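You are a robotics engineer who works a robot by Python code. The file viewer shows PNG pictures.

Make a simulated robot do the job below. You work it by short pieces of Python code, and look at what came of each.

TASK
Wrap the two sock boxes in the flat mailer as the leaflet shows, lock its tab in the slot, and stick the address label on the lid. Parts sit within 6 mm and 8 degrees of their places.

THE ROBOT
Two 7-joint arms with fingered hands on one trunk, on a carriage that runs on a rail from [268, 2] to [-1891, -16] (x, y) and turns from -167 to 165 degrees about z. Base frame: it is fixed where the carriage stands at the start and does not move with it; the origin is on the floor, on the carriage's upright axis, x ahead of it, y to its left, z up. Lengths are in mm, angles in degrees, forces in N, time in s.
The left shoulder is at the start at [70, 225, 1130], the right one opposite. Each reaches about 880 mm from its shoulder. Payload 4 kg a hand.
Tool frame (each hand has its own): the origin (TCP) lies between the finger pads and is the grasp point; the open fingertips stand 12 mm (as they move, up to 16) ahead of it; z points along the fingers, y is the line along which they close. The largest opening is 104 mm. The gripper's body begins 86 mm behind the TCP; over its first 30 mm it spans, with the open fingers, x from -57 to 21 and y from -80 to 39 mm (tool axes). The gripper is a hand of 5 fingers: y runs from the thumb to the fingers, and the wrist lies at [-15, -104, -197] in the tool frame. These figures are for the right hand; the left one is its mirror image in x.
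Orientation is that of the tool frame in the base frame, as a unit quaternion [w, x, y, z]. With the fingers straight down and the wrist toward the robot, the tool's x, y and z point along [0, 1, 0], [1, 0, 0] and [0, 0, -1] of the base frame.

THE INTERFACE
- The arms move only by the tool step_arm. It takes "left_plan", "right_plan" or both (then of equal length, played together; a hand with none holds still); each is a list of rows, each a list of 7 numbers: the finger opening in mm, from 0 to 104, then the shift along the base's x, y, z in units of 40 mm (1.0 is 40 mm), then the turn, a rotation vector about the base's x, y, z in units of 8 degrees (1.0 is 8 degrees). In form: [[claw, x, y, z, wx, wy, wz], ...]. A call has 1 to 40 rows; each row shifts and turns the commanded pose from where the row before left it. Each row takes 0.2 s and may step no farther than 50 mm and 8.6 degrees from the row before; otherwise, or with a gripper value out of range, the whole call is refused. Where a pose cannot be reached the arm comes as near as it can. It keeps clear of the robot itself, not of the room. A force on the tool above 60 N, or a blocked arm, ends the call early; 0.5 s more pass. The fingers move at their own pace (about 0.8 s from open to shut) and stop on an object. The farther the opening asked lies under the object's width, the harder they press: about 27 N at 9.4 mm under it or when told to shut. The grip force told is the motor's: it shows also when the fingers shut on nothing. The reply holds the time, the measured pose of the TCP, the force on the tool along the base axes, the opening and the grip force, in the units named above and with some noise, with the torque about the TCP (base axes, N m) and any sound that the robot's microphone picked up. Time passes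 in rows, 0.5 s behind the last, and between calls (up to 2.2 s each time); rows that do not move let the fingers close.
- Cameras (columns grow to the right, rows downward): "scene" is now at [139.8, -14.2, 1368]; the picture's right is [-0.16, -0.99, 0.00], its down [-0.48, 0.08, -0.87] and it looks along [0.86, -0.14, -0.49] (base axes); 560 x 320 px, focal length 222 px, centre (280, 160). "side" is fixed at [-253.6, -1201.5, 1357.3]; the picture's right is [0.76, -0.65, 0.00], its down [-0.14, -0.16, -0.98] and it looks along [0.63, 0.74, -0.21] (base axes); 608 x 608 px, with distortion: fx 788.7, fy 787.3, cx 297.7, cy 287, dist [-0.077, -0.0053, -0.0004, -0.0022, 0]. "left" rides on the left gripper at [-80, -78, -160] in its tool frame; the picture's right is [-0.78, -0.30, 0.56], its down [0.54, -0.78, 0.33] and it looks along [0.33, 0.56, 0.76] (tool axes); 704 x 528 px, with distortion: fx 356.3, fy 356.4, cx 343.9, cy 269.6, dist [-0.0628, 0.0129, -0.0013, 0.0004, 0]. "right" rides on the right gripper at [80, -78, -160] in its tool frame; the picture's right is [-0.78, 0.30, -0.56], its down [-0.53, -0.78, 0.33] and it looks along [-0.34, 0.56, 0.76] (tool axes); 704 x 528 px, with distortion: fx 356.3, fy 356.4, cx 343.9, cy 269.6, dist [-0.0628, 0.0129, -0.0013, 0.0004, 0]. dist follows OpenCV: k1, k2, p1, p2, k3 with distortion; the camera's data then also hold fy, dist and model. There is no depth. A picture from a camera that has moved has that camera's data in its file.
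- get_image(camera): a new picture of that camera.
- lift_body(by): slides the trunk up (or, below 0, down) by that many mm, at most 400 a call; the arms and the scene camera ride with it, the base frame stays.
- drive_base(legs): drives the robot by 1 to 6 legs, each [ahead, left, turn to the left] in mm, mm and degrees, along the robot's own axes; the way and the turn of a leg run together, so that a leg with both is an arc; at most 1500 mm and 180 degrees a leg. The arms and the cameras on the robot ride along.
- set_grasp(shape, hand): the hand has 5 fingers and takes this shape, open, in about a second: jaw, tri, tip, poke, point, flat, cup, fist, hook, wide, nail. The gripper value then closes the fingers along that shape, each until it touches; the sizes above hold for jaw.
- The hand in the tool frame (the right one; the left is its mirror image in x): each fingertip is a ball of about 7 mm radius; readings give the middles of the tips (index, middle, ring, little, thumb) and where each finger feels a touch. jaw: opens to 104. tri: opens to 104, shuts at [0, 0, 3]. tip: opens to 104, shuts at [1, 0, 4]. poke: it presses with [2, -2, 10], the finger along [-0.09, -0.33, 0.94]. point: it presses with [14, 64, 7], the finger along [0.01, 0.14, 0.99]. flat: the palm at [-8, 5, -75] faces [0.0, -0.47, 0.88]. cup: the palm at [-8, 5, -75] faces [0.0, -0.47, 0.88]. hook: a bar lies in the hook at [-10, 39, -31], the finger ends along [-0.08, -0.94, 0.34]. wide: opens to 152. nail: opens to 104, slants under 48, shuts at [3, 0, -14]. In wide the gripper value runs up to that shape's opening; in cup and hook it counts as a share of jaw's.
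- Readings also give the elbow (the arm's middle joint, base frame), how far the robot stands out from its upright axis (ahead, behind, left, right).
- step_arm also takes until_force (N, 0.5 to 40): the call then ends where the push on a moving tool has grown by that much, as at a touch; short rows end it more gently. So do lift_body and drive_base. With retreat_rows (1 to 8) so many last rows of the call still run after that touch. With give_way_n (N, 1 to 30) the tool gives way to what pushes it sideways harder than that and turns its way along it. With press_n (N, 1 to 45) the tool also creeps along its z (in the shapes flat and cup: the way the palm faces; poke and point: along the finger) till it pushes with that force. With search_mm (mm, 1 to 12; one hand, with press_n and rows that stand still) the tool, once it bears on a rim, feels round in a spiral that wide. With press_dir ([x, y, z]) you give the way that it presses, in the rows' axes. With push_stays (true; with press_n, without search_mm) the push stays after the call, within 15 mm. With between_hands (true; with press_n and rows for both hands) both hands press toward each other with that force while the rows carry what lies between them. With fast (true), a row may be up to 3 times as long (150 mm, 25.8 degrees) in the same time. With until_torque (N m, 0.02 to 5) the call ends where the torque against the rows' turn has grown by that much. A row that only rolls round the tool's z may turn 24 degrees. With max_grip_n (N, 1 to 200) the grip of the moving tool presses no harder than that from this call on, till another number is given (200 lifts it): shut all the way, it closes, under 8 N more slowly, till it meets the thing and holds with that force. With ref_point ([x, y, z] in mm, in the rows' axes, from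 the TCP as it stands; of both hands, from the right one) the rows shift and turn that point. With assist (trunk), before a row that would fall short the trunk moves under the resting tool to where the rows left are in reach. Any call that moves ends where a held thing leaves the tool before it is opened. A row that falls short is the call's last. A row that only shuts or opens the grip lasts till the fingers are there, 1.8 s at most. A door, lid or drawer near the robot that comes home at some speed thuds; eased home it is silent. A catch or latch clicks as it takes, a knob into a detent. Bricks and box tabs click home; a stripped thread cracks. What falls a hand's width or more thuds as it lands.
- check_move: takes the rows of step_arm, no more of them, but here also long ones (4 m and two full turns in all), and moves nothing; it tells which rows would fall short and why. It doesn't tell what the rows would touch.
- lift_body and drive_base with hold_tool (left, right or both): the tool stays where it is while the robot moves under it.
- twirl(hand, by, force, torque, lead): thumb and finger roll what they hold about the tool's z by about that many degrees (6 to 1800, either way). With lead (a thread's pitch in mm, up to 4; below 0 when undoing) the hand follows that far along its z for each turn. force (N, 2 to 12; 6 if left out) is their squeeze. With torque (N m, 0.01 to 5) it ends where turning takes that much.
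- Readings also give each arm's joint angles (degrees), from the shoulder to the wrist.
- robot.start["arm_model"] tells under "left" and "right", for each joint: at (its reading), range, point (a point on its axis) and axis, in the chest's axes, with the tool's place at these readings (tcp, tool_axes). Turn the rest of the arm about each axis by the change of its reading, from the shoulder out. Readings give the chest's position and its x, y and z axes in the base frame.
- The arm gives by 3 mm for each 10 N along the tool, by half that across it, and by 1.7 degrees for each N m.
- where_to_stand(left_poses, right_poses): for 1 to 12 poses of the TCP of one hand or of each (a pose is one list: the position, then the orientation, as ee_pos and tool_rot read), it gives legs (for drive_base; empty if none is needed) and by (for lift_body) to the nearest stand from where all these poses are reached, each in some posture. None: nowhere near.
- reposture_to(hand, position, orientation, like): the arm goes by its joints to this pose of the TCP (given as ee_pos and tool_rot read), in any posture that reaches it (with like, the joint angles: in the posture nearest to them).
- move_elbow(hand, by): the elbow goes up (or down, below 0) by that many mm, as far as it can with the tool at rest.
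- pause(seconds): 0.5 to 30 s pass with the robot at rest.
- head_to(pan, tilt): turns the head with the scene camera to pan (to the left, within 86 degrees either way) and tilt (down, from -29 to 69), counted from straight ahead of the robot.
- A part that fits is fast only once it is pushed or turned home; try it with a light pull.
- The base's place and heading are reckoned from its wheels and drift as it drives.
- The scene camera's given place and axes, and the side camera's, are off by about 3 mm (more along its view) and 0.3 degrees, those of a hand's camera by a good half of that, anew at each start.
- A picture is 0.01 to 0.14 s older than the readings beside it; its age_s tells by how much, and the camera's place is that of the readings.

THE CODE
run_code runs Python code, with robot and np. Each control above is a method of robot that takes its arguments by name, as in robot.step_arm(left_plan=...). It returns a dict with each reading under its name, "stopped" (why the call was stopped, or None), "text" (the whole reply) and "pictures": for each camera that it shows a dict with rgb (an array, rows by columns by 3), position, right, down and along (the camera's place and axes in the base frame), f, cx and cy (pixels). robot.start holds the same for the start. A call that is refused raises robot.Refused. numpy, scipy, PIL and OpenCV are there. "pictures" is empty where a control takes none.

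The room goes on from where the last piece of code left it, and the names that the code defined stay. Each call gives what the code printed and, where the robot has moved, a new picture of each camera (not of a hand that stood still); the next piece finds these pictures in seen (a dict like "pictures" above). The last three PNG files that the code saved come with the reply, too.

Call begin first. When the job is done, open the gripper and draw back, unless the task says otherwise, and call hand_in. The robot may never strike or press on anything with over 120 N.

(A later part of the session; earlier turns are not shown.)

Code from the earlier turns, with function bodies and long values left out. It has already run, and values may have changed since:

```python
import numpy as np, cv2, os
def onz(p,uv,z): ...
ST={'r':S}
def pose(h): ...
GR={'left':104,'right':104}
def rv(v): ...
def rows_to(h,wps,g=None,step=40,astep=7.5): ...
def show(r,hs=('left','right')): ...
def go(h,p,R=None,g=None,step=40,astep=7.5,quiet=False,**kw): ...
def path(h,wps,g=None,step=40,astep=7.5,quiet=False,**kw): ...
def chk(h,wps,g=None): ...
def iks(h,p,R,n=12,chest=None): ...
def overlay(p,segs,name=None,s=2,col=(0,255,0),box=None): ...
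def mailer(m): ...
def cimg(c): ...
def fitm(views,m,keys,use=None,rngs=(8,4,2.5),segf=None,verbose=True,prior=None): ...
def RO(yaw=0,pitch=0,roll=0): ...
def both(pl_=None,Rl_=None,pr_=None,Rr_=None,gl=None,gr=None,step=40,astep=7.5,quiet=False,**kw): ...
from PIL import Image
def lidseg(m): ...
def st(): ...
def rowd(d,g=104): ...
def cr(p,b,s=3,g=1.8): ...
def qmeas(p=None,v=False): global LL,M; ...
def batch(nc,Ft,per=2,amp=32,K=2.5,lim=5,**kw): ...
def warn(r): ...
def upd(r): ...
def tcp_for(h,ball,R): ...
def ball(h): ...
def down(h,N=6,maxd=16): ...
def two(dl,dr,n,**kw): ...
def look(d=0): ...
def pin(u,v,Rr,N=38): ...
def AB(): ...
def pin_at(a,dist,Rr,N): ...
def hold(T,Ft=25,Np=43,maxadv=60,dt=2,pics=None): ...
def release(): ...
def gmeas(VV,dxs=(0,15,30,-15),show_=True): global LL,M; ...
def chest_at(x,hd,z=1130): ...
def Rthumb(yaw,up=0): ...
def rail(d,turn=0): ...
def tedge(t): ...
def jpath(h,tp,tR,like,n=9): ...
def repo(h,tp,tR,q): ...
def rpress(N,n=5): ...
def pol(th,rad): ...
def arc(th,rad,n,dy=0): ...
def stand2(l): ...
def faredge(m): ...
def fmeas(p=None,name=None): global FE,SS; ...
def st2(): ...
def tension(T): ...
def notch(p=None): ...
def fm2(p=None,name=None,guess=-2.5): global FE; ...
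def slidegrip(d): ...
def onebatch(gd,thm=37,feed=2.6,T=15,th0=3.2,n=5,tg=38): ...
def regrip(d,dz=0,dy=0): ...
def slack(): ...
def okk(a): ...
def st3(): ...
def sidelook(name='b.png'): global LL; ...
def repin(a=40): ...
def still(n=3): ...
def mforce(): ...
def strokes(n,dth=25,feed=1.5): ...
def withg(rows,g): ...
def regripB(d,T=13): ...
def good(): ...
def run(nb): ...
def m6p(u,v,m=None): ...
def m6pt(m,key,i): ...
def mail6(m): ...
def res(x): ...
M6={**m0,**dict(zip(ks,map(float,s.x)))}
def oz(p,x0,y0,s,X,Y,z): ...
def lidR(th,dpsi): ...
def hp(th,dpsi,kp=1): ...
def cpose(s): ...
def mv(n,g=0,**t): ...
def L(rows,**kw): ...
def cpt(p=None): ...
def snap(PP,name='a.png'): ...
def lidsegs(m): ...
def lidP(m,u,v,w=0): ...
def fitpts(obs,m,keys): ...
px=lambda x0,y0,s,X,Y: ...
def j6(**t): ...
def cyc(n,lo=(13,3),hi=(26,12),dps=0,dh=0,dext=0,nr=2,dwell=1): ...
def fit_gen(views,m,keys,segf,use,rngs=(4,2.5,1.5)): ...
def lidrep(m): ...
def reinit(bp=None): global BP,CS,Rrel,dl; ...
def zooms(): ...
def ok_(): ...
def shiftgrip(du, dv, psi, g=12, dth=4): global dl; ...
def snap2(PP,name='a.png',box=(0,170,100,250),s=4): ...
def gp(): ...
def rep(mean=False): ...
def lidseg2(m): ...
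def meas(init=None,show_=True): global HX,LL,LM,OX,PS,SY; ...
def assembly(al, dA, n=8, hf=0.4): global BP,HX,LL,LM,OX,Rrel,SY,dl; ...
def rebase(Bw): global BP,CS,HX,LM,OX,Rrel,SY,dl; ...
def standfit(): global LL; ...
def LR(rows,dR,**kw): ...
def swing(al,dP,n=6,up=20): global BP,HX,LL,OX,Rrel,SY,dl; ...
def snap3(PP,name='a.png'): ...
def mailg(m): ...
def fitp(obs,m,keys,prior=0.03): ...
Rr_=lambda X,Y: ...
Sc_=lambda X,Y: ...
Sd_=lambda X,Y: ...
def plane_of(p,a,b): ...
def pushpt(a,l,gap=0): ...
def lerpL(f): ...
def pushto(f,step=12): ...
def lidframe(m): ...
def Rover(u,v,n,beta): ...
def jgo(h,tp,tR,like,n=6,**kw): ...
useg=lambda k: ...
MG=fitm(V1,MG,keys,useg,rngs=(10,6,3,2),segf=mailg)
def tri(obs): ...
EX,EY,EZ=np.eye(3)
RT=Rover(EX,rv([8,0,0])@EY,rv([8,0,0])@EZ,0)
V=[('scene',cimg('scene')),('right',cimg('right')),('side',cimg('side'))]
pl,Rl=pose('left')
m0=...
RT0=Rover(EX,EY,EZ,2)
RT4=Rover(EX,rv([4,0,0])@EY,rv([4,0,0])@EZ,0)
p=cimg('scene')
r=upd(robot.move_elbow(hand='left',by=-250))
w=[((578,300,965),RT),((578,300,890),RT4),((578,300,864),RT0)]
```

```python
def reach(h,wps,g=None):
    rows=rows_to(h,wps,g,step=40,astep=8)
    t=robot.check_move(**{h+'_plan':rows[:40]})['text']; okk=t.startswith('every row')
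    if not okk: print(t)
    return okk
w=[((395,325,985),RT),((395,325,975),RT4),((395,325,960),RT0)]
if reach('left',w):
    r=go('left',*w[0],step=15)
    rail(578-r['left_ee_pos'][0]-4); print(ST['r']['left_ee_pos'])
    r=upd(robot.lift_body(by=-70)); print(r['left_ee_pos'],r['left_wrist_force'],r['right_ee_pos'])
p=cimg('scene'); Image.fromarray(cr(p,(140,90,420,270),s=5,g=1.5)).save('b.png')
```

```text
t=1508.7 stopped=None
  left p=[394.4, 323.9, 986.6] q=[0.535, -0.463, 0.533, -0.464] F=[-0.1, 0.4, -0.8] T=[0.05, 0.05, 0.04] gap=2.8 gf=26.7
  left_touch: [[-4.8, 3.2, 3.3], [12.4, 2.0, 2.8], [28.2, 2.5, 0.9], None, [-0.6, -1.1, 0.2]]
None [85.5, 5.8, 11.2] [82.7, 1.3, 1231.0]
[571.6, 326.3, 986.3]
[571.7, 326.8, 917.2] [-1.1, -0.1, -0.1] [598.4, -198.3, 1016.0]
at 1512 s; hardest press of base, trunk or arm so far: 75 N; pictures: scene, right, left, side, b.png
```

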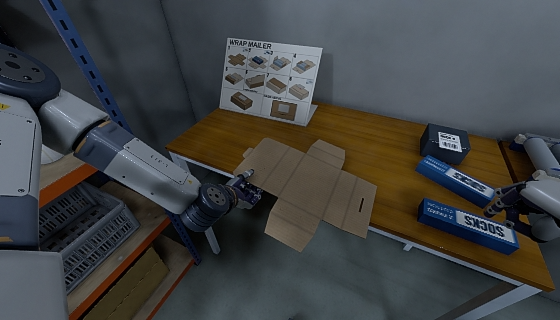

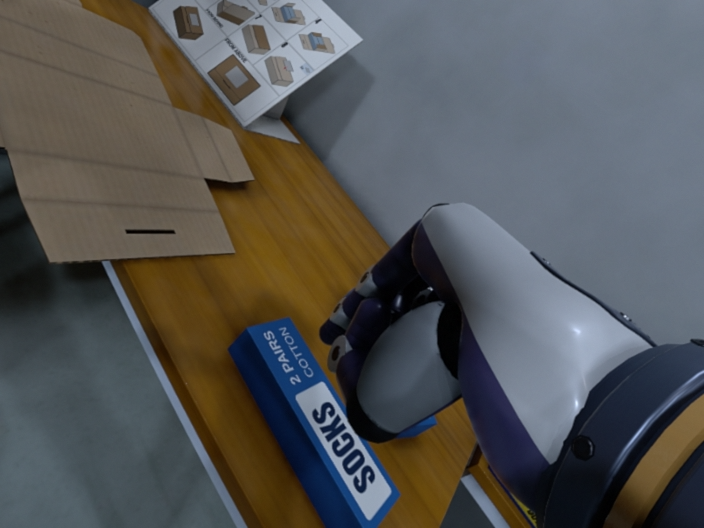

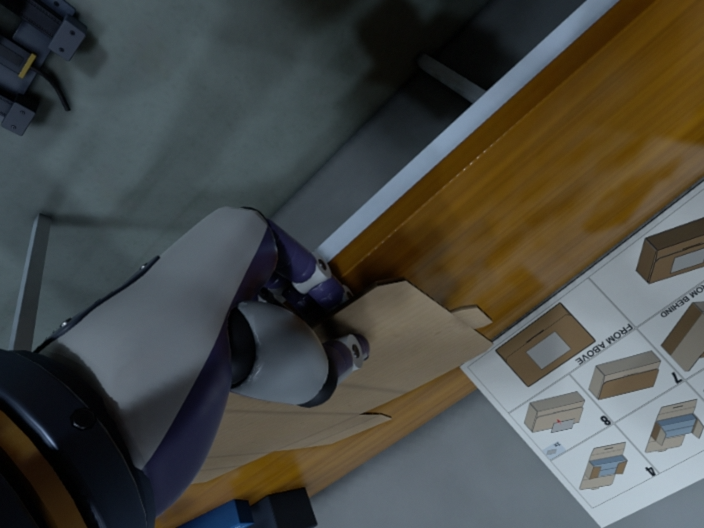

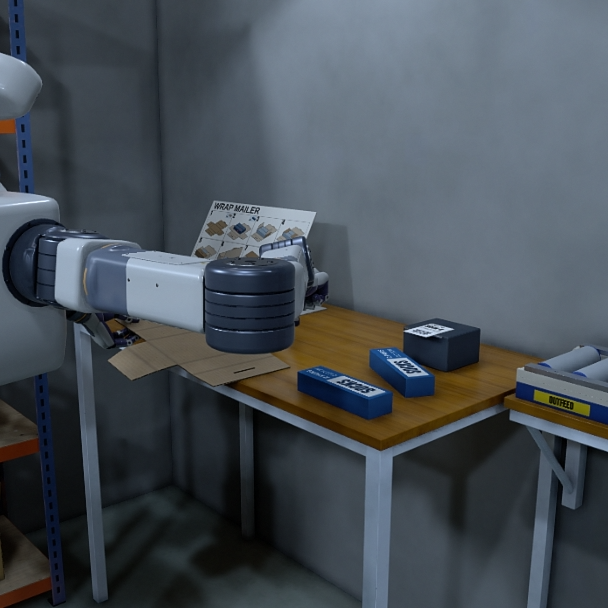

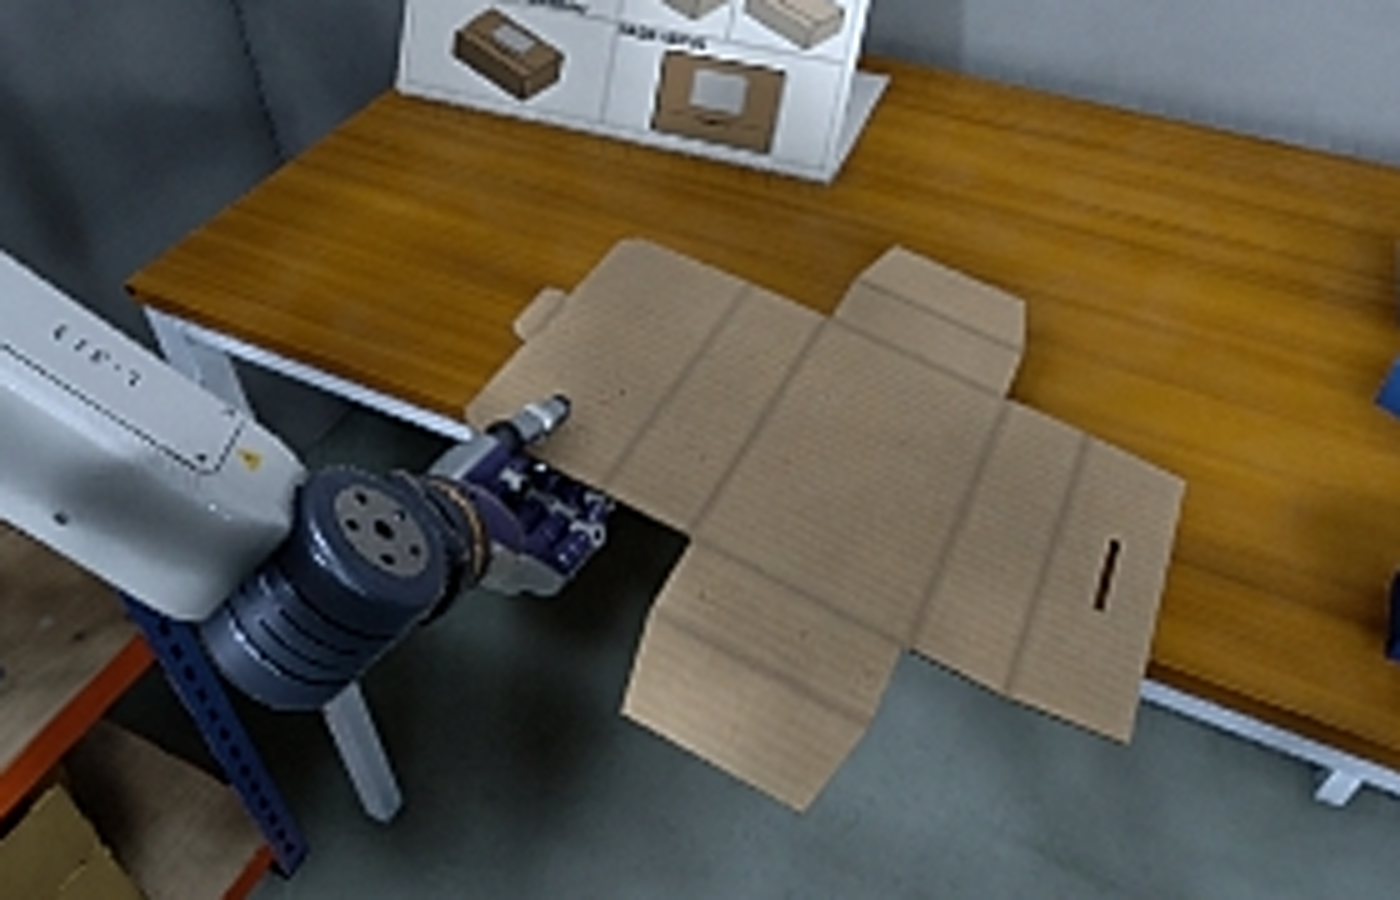

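```python
w=[((583,325,890),RT4),((583,325,865),RT0)]
if reach('left',w):
    r=go('left',*w[0],step=10); r=go('left',*w[1],step=5,until_force=4)
p=cimg('scene'); Image.fromarray(cr(p,(140,90,420,270),s=5,g=1.5)).save('b.png')
pl=pose('left')[0]
M={**M6,'x':pl[0]+72,'y':pl[1]-163,'z':863,'yaw':0,'aB':0,'aB2':0,'aS':0,'aS2':0,'aN':0,'aN2':0,'aF':0,'aF2':0,'aT':20}
V=[('scene',p),('right',cimg('right'))]
M=fitm(V,M,['x','y','yaw'],lambda k:k[0] in 'SF' or k in('Bwf','Bdf'),rngs=(12,8,4,2))
print([onz(V[1][1],q,860).round(0) for q in [(120,275),(245,520)]])
```

```text
left hand would fall short: row 2 (row 2: joint 1, 2 at its end (1 is at the shoulder); short by 10.0 mm and 1.0 degrees; another posture of the arm reaches the last pose; with assist the robot looks for a place from which the rows are in reach)
left fingertips at the last pose, as now bent (base frame): [[585.0, 329.0, 858.0], [585.0, 314.0, 857.0], [583.0, 298.0, 857.0], [569.0, 283.0, 856.0], [584.0, 324.0, 870.0]]
{'x': 651.6, 'y': 164.1, 'yaw': -0.6} n 238 med 0.64
[array([598., -30., 860.]), array([ 597., -255.,  860.])]
at 1512 s; hardest press of base, trunk or arm so far: 75 N; pictures: scene, side, b.png
```

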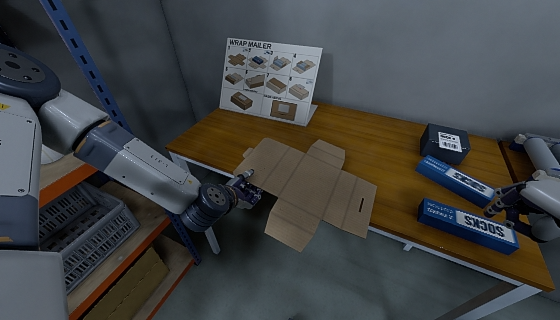

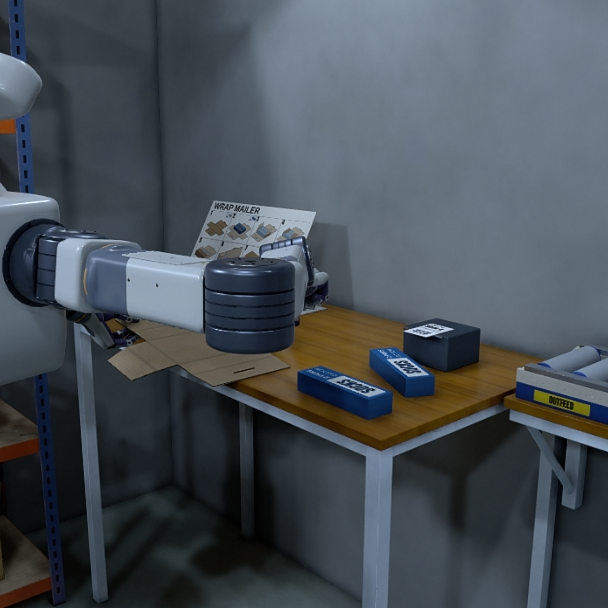

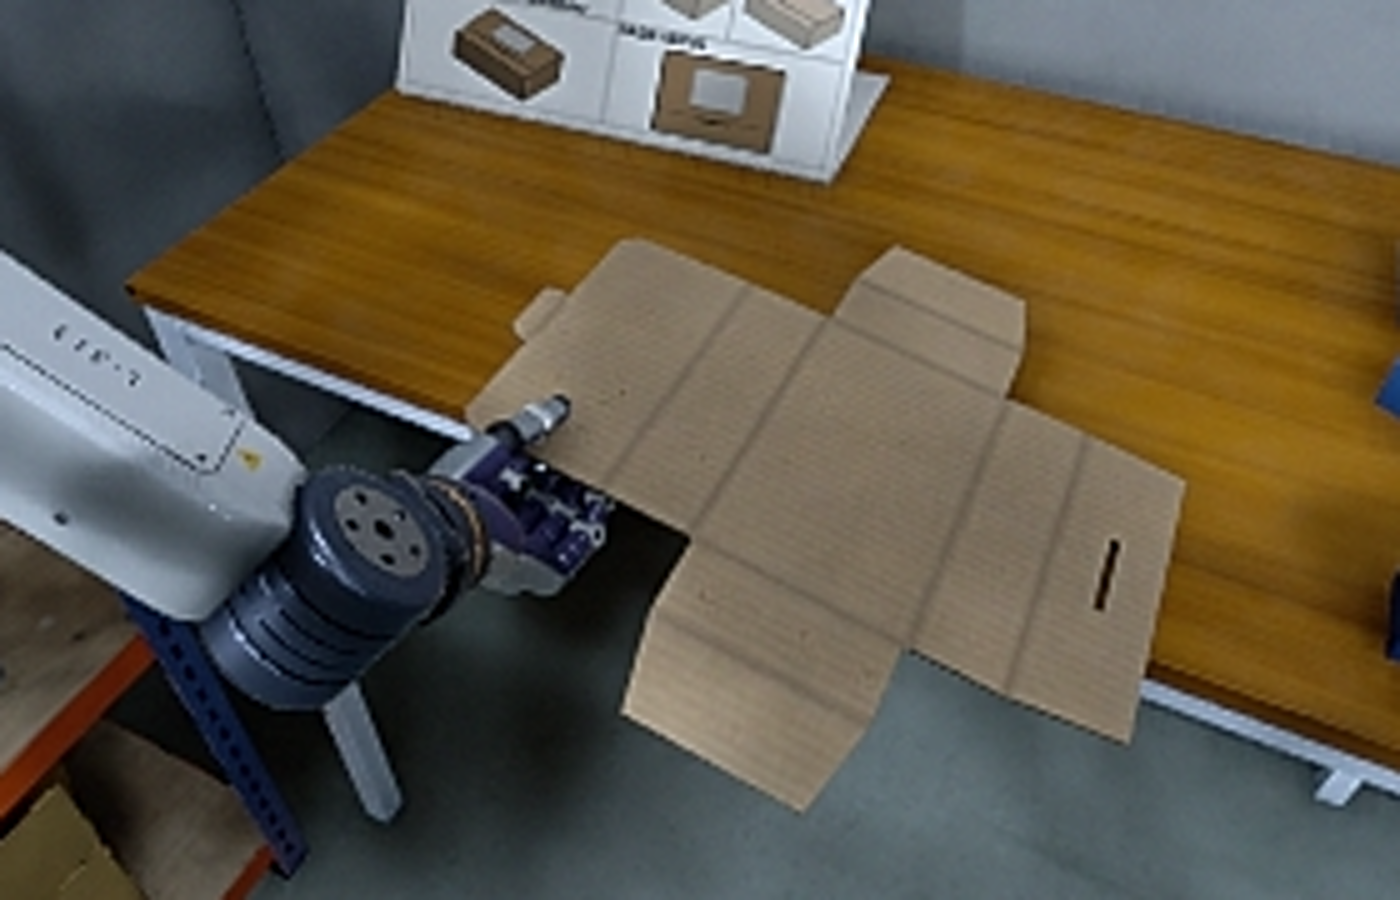

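```python
def gol(h,p,R,**kw):
    assert reach(h,[(p,R)],kw.get('g')); return go(h,p,R,**kw)
gol('left',(579,327,917),RT4,step=10)
r=upd(robot.lift_body(by=-27)); print(r['left_ee_pos'])
gol('left',(579,327,r['left_ee_pos'][2]+2),RT0,step=10)
r=upd(robot.lift_body(by=float(865-ST['r']['left_ee_pos'][2]),until_force=4)); show(r,('left',))
p=cimg('scene'); Image.fromarray(cr(p,(140,90,420,270),s=5,g=1.5)).save('b.png')
```

```text
t=1513.1 stopped=None
  left p=[578.5, 326.5, 915.0] q=[0.518, -0.481, 0.518, -0.481] F=[0.0, -0.3, -0.7] T=[0.05, 0.04, -0.01] gap=3.6 gf=27.4
  left_touch: [[-3.8, 2.6, 3.0], [11.0, 1.9, 2.9], [27.0, 1.1, 1.6], None, [1.0, -0.6, 1.5]]
[579.1, 325.0, 888.6]
t=1514.9 stopped=None
  left p=[576.8, 328.9, 890.5] q=[-0.488, 0.511, -0.508, 0.492] F=[-0.2, -0.8, -0.6] T=[0.06, 0.03, 0.01] gap=0.7 gf=27.1
  left_touch: [[-7.5, 2.6, 2.9], [11.1, 1.9, 3.5], [28.0, 2.0, 0.4], None, [-0.9, -0.6, 1.4]]
t=1517.1 stopped=None
  left p=[577.7, 327.3, 866.0] q=[-0.489, 0.51, -0.509, 0.492] F=[-0.2, -0.2, -0.4] T=[0.1, 0.01, -0.01] gap=0.7 gf=27.1
  left_touch: [[-6.5, 2.1, 2.9], [12.0, 1.3, 3.8], [26.9, 1.2, 1.4], None, [-1.5, -1.2, 1.7]]
at 1517 s; hardest press of base, trunk or arm so far: 75 N; pictures: scene, right, left, side, b.png
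```

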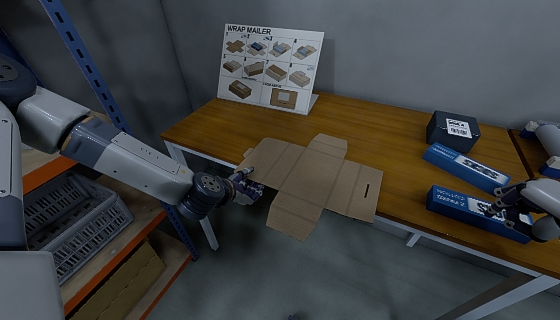

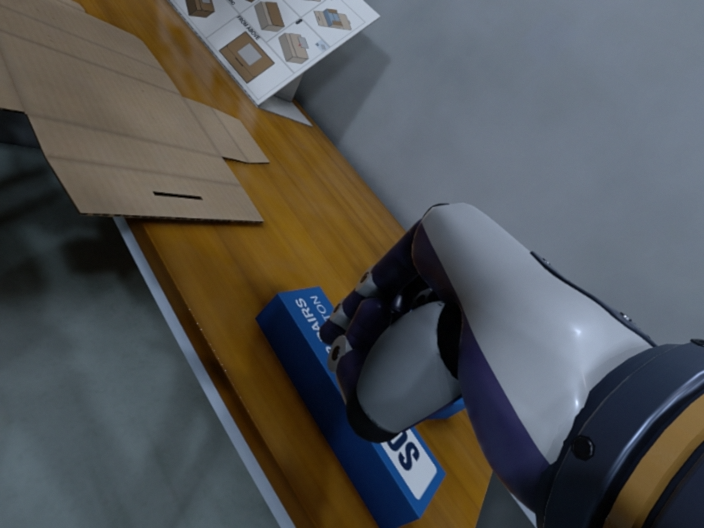

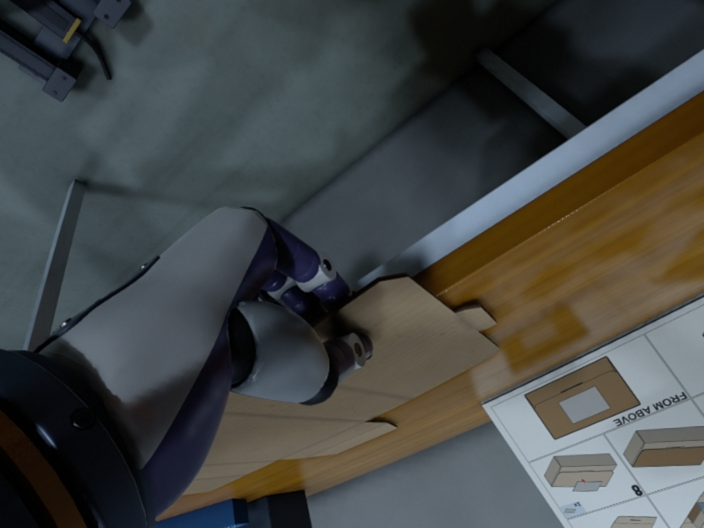

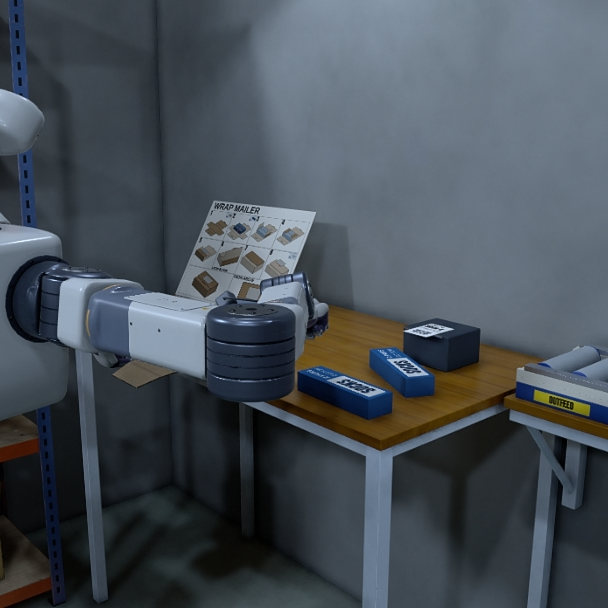

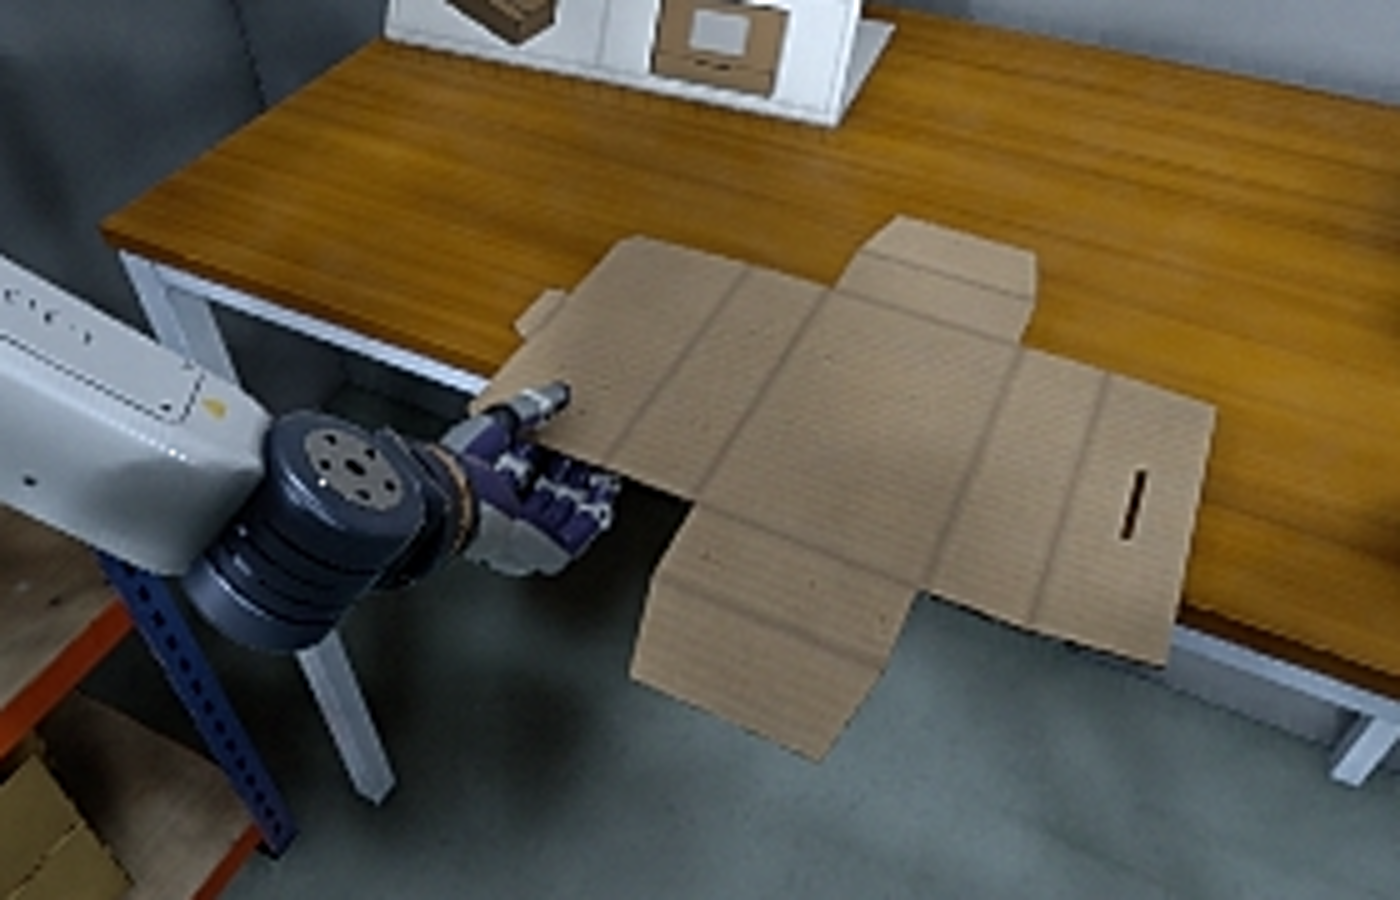

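```python
upd(robot.step_arm(left_plan=[rowd((0,0,0),12),rowd((0,0,0),25),rowd((0,0,0),40),rowd((0,0,0),40)])); GR['left']=40
gol('left',(500,350,866),RT0,step=15)
r=upd(robot.lift_body(by=110)); print(r['left_ee_pos'],r['right_ee_pos'],r['left_joint angles'],r['chest position'])
for mg,q,el in iks('left',(560,400,980),RO(0,25),n=12)[:6]: print('  ',round(mg),q.round(0),el.round(0))
jpath('left',(560,400,980),RO(0,25),[30,60,-30,110,30,-50,30],n=7)
```

```text
t=1521.1 stopped=None
  left p=[500.8, 350.2, 866.6] q=[0.492, -0.506, 0.51, -0.492] F=[-0.9, -1.2, -0.5] T=[0.03, 0.03, -0.05] gap=40.2 gf=0.0
[501.1, 349.8, 975.1] [599.3, -198.8, 1074.4] [-55.3, 121.2, 14.0, 141.2, -5.3, -51.7, -64.3] [84.5, 0.7, 1217.4]
   20 [  6.  55.  -7. 124.  35. -51.  27.] [  91.  513. 1022.]
   20 [ 27.  76. -41. 124.  25. -39.  56.] [ 100.  566. 1138.]
   20 [  5.  32.   6. 124.  36. -65.   4.] [117. 425. 934.]
   20 [ 16.  -2.  26. 124.  26. -85. -29.] [215. 252. 895.]
   14 [  13.   68.  -22.  125. -150.   43. -136.] [  93.  551. 1091.]
   6 [  10.   13.   17.  125. -148.   77.  166.] [164. 330. 895.]
from [-55.3 121.2  14.  141.2  -5.3 -51.7 -64.3] to [ 13.  68. -22. 124.  30. -43.  44.] 0.0 0.0
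0.0 [500. 350. 976.] elbow [ 207.  549. 1304.] wrist [ 349.  335. 1053.] cam [ 343.  430. 1060.]
0.17 [499. 432. 993.] elbow [ 149.  563. 1299.] wrist [ 357.  379. 1069.] cam [ 314.  461. 1046.]
0.33 [488. 487. 994.] elbow [ 101.  571. 1274.] wrist [ 361.  412. 1079.] cam [ 297.  458. 1025.]
0.5 [481. 509. 983.] elbow [  68.  573. 1235.] wrist [ 366.  434. 1083.] cam [ 304.  431. 1010.]
0.67 [490. 499. 968.] elbow [  55.  570. 1186.] wrist [ 378.  441. 1082.] cam [ 334.  391. 1014.]
0.83 [519. 460. 964.] elbow [  63.  563. 1136.] wrist [ 400.  435. 1082.] cam [ 377.  352. 1043.]
1.0 [560. 400. 980.] elbow [  93.  551. 1091.] wrist [ 431.  415. 1089.] cam [ 422.  320. 1092.]
at 1523 s; hardest press of base, trunk or arm so far: 75 N; pictures: scene, right, left, side
```

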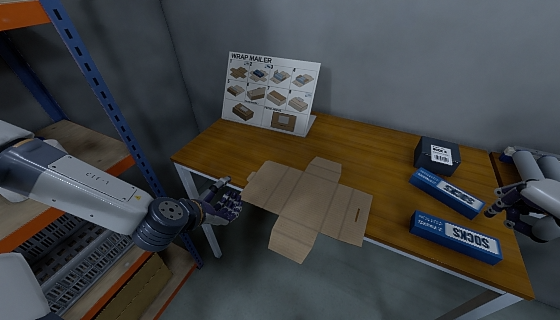

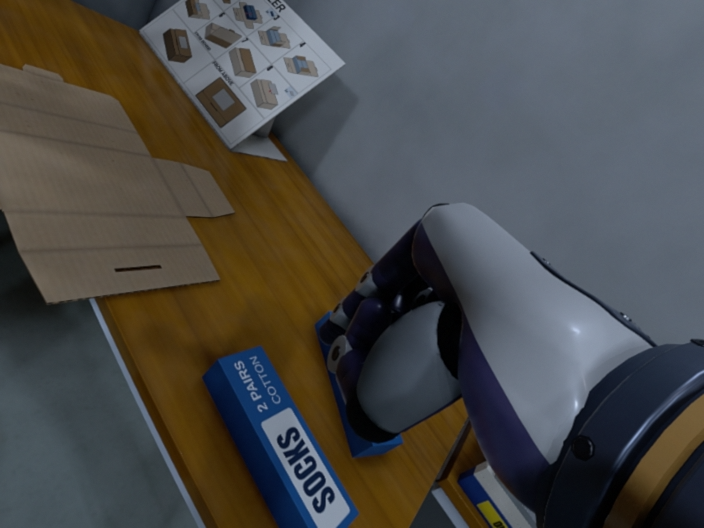

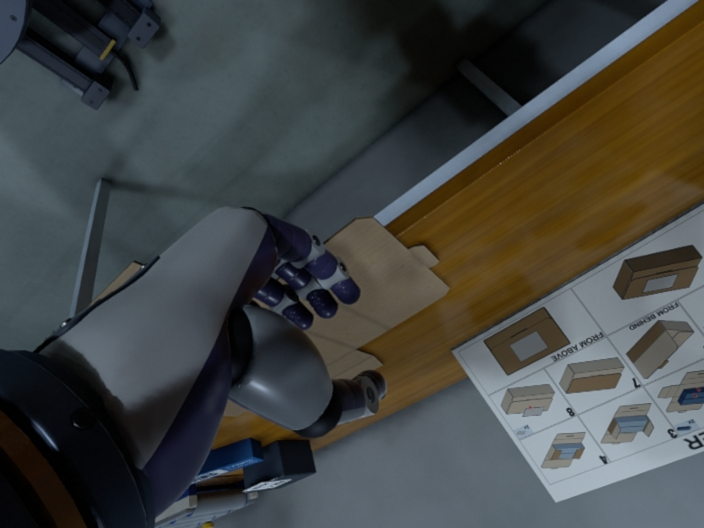

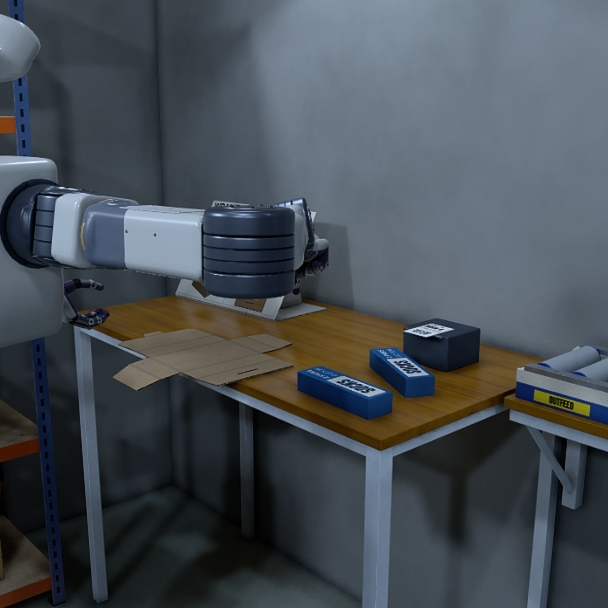

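```python
q1=jpath('left',(560,400,990),RO(0,25),[5,40,0,124,35,-60,10],n=6)
repo('left',(560,400,990),RO(0,25),q1)
upd(robot.set_grasp(shape='poke',hand='left')); GR['left']=104
```

```text
from [-55.3 121.2  14.  141.2  -5.3 -51.7 -64.3] to [  6.  40.   2. 125.  37. -62.  12.] 0.0 0.0
0.0 [500. 350. 976.] elbow [ 207.  549. 1304.] wrist [ 349.  335. 1053.] cam [ 343.  430. 1060.]
0.2 [ 500.  458. 1010.] elbow [ 119.  571. 1271.] wrist [ 360.  390. 1078.] cam [ 309.  465. 1049.]
0.4 [ 480.  522. 1011.] elbow [  55.  571. 1205.] wrist [ 363.  429. 1091.] cam [ 298.  455. 1026.]
0.6 [476. 531. 988.] elbow [  31.  552. 1118.] wrist [ 370.  448. 1092.] cam [ 321.  414. 1017.]
0.8 [505. 486. 970.] elbow [  50.  514. 1031.] wrist [ 392.  443. 1090.] cam [ 370.  364. 1041.]
1.0 [560. 400. 990.] elbow [109. 461. 963.] wrist [ 431.  415. 1099.] cam [ 422.  320. 1102.]
t=1527.0 stopped=None
  left p=[559.1, 400.8, 991.0] q=[0.151, 0.69, 0.691, 0.154] F=[0.5, 0.7, 0.2] T=[-0.03, -0.02, 0.02] gap=40.2 gf=0.1
[5.8, 48.1, -2.0, 125.1, 36.5, -57.1, 19.6] [99.2, 490.8, 993.6]
at 1529 s; hardest press of base, trunk or arm so far: 75 N; pictures: scene, left, side
```

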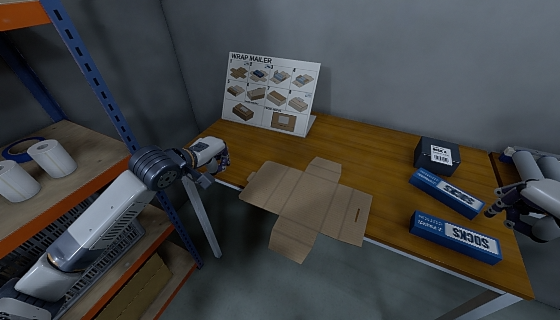

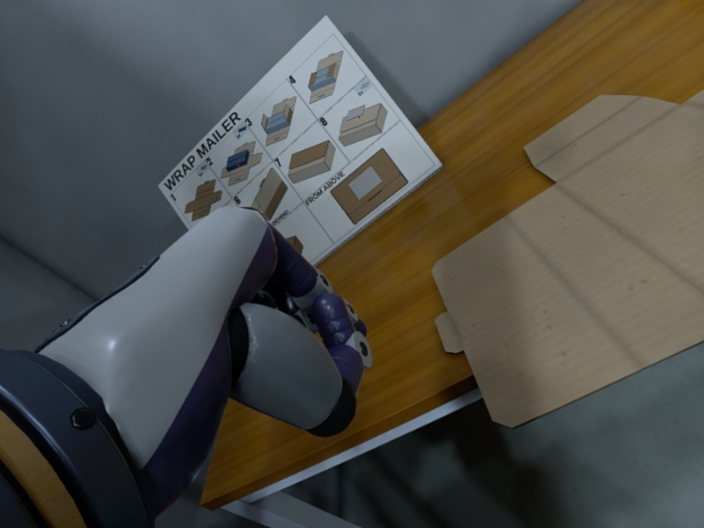

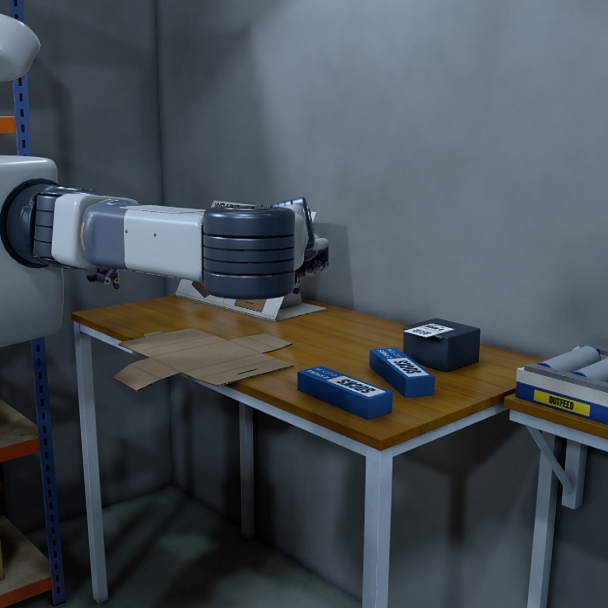

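```python
r=both((600,350,990),RO(-10,10),(600,-30,990),RO(25,10)); print(r['left_joint angles'],r['right_joint angles'])
upd(robot.head_to(pan=3,tilt=42))
def views(cs=('scene','left','right')): return [(c,cimg(c)) for c in cs]
def ov(V,segs,name='a.png',s=1.3):
    ims=[overlay(p,segs,s=2) if h!='scene' else overlay(p,segs,s=4,box=(104,56,456,320)) for h,p in V]
    ims=[cv2.resize(i,(800,600),interpolation=cv2.INTER_AREA) for i in ims]
    if len(ims)==3: ims.append(ims[0]*0)
    Image.fromarray(np.hstack(ims) if len(ims)<3 else np.vstack([np.hstack(ims[:2]),np.hstack(ims[2:])])).save(name)
V=views()
M=fitm(V,{**M,'x':650,'y':163},['x','y','yaw'],lambda k:k[0] in 'SFB',rngs=(14,8,4,2))
M=fitm(V,M,['x','y','yaw','z','aN','aN2','aF','aF2','aS','aS2','aB','aB2','aT'],None,rngs=(4,3,2))
ov(V,mailer(M).values())
```

```text
t=1530.2 stopped=None
  left p=[600.2, 349.2, 989.4] q=[0.069, 0.764, 0.64, 0.055] F=[-0.1, -0.6, 0.4] T=[-0.01, -0.01, 0.01] gap=0.0 gf=0.1
  right p=[598.9, -28.9, 988.2] q=[0.046, 0.538, 0.839, 0.071] F=[0.5, 0.1, 0.1] T=[0.01, -0.01, 0.01] gap=0.0 gf=0.0
[31.6, 43.9, -20.3, 113.6, 48.0, -74.7, 13.0] [78.2, 53.5, -87.4, 131.7, 36.2, -71.8, 72.4]
{'x': 653.0, 'y': 163.7, 'yaw': 0.0} n 787 med 0.49
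{'x': 653.1, 'y': 163.5, 'yaw': 0.0, 'z': 863.4, 'aN': -11.9, 'aN2': -25.7, 'aF': -0.5, 'aF2': 0.4, 'aS': -3.4, 'aS2': 6.1, 'aB': -1.3, 'aB2': 1.0, 'aT': -10.1} n 1040 med 0.45
at 1531 s; hardest press of base, trunk or arm so far: 75 N; pictures: scene, right, left, side, a.png
```

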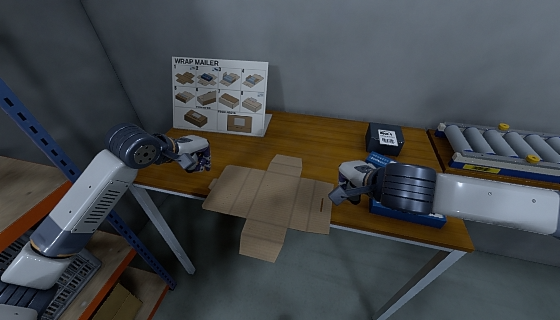

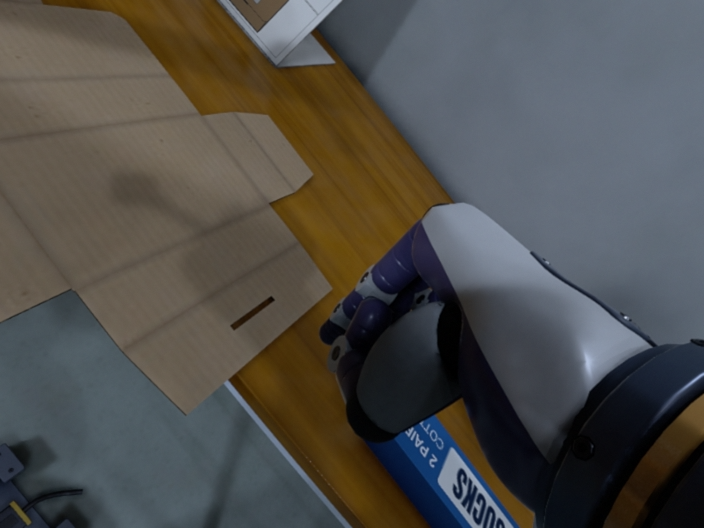

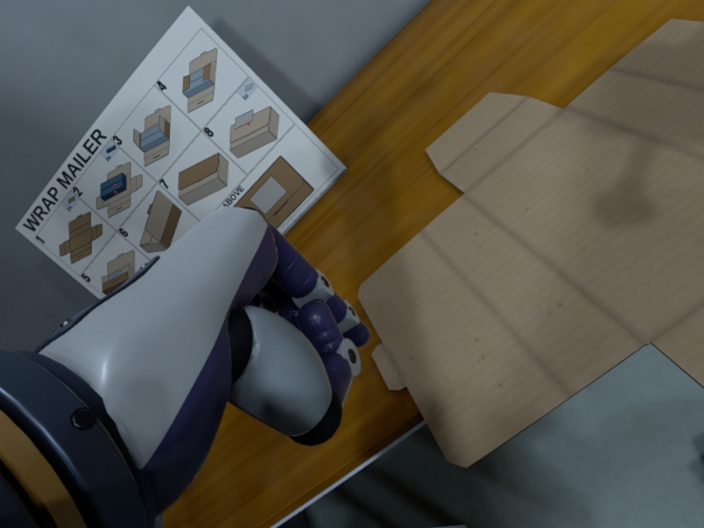

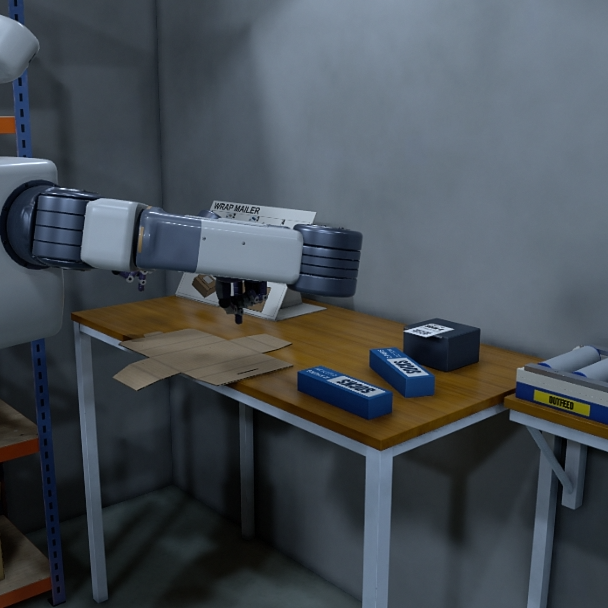

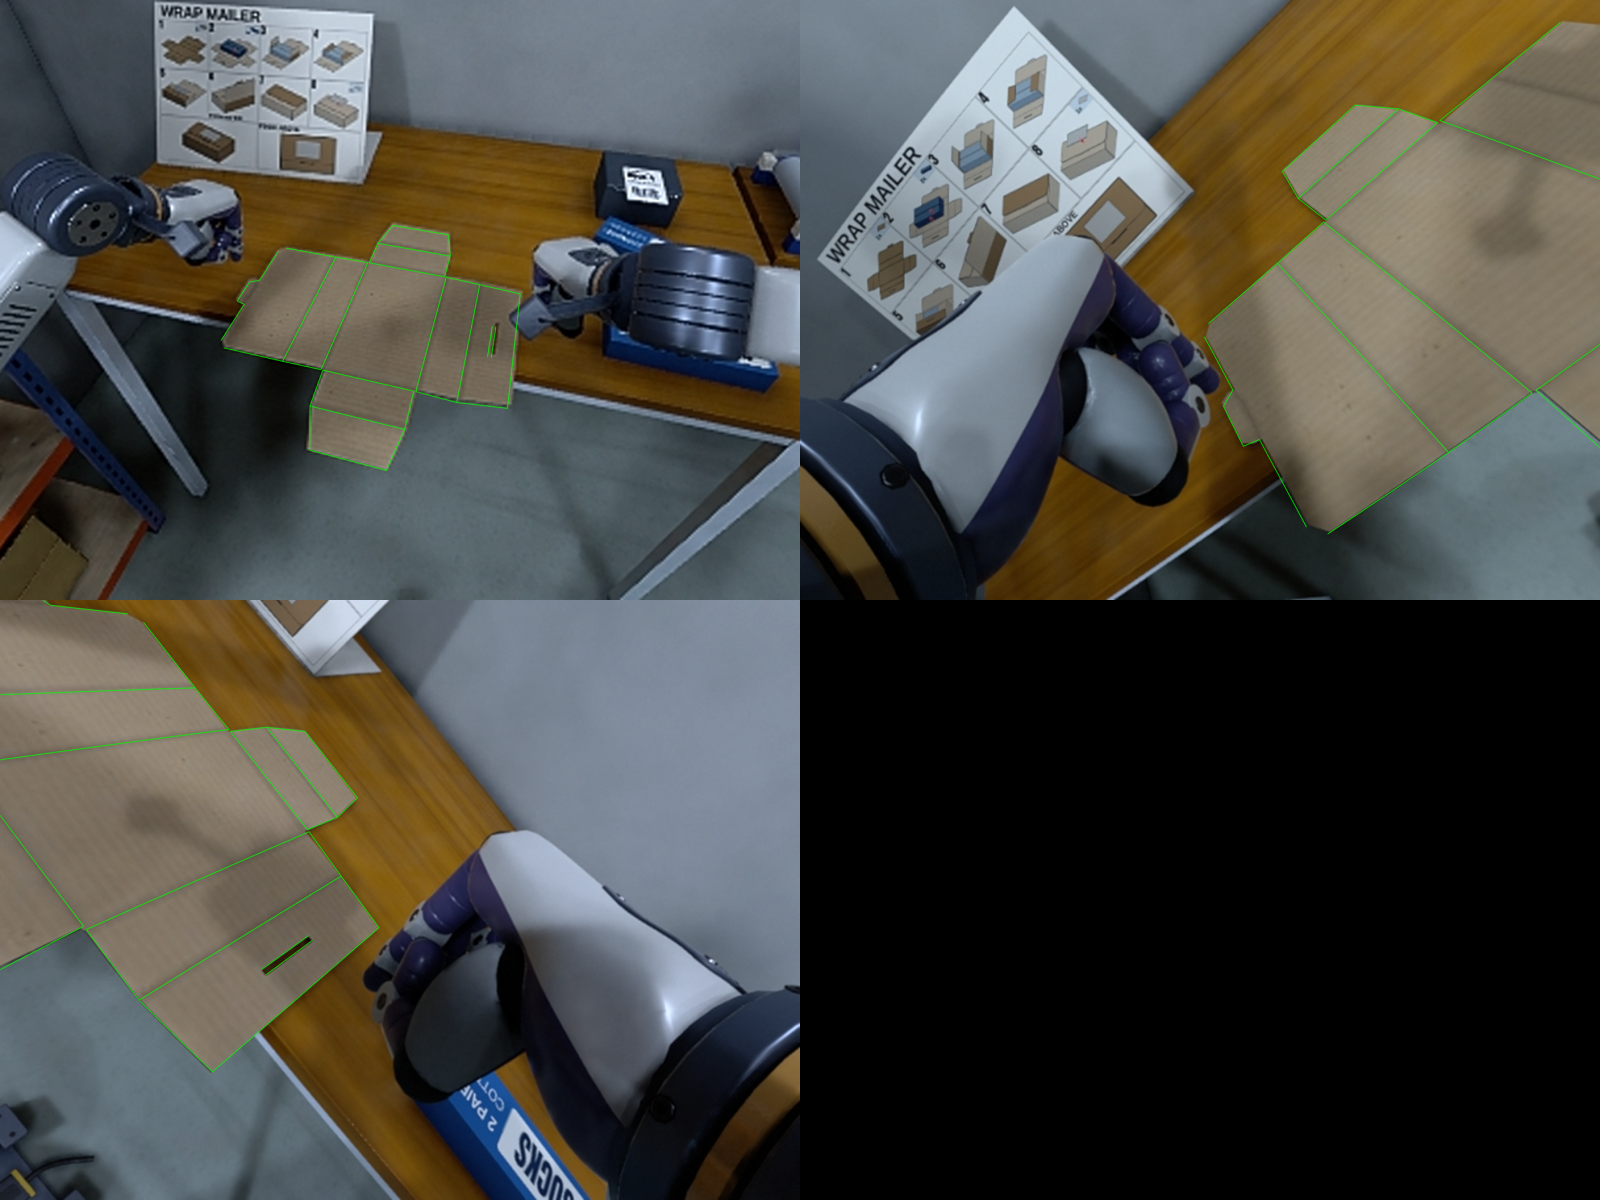

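```python
def mw(u,v,z=0,m=None):
    m=m or M; return np.array([m['x'],m['y'],860.])+rv([0,0,m['yaw']])@np.array([u,v,z])
RLp,RRp=RO(-20,20),RO(25,20)
def bothw(bl,Rl,br,Rr,**kw):
    tl,tr=tcp_for('left',bl,Rl),tcp_for('right',br,Rr)
    assert reach('left',[(tl,Rl)]) and reach('right',[(tr,Rr)])
    r=both(tl,Rl,tr,Rr,quiet=True,**kw); st(); return r
bothw(mw(-125,165,50),RLp,mw(-125,-105,50),RRp)
bothw(mw(-122,165,1),RLp,mw(-122,-105,1),RRp,step=15)
bothw(mw(-110+31,165,1),RLp,mw(-110+31,-105,1),RRp,step=6)
bothw(mw(-110+15,165,10),RLp,mw(-110+15,-105,10),RRp,step=10)
r=both((630,350,990),RO(-10,10),(630,-30,990),RO(25,10),quiet=True)
V=views()
M=fitm(V,{**M,'x':M['x']+30,'aS':0,'aS2':0,'aB':0,'aB2':0},['x','y','yaw'],lambda k:k[0] in 'SFB',rngs=(14,8,4,2))
ov(V[1:],mailer(M).values())
```

```text
  t1532.6 None L[528.7, 330.6, 911.8] F[0.4, -0.7, -1.0] | R[527.5, 53.7, 914.0] F[-0.2, -0.1, -0.2] tip[1.9, 0.9, 2.7] j2 36
  t1533.9 None L[532.1, 330.8, 865.0] F[0.1, -0.5, 0.6] | R[531.4, 57.1, 862.6] F[-0.3, 0.9, -1.0] tip[1.9, 0.9, 2.7] j2 35
  t1536.0 None L[572.6, 330.6, 862.8] F[-0.4, -0.6, -0.7] | R[574.2, 54.3, 865.8] F[0.4, -0.1, -0.4] tip[1.9, 0.9, 2.7] j2 36
  t1536.9 None L[557.8, 330.2, 873.3] F[-0.4, 0.1, -0.2] | R[558.7, 57.6, 873.1] F[-0.7, 0.0, 0.6] tip[1.9, 0.9, 2.7] j2 36
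{'x': 684.7, 'y': 164.5, 'yaw': -0.3} n 797 med 0.55
at 1538 s; hardest press of base, trunk or arm so far: 75 N; pictures: scene, right, left, side, a.png
```

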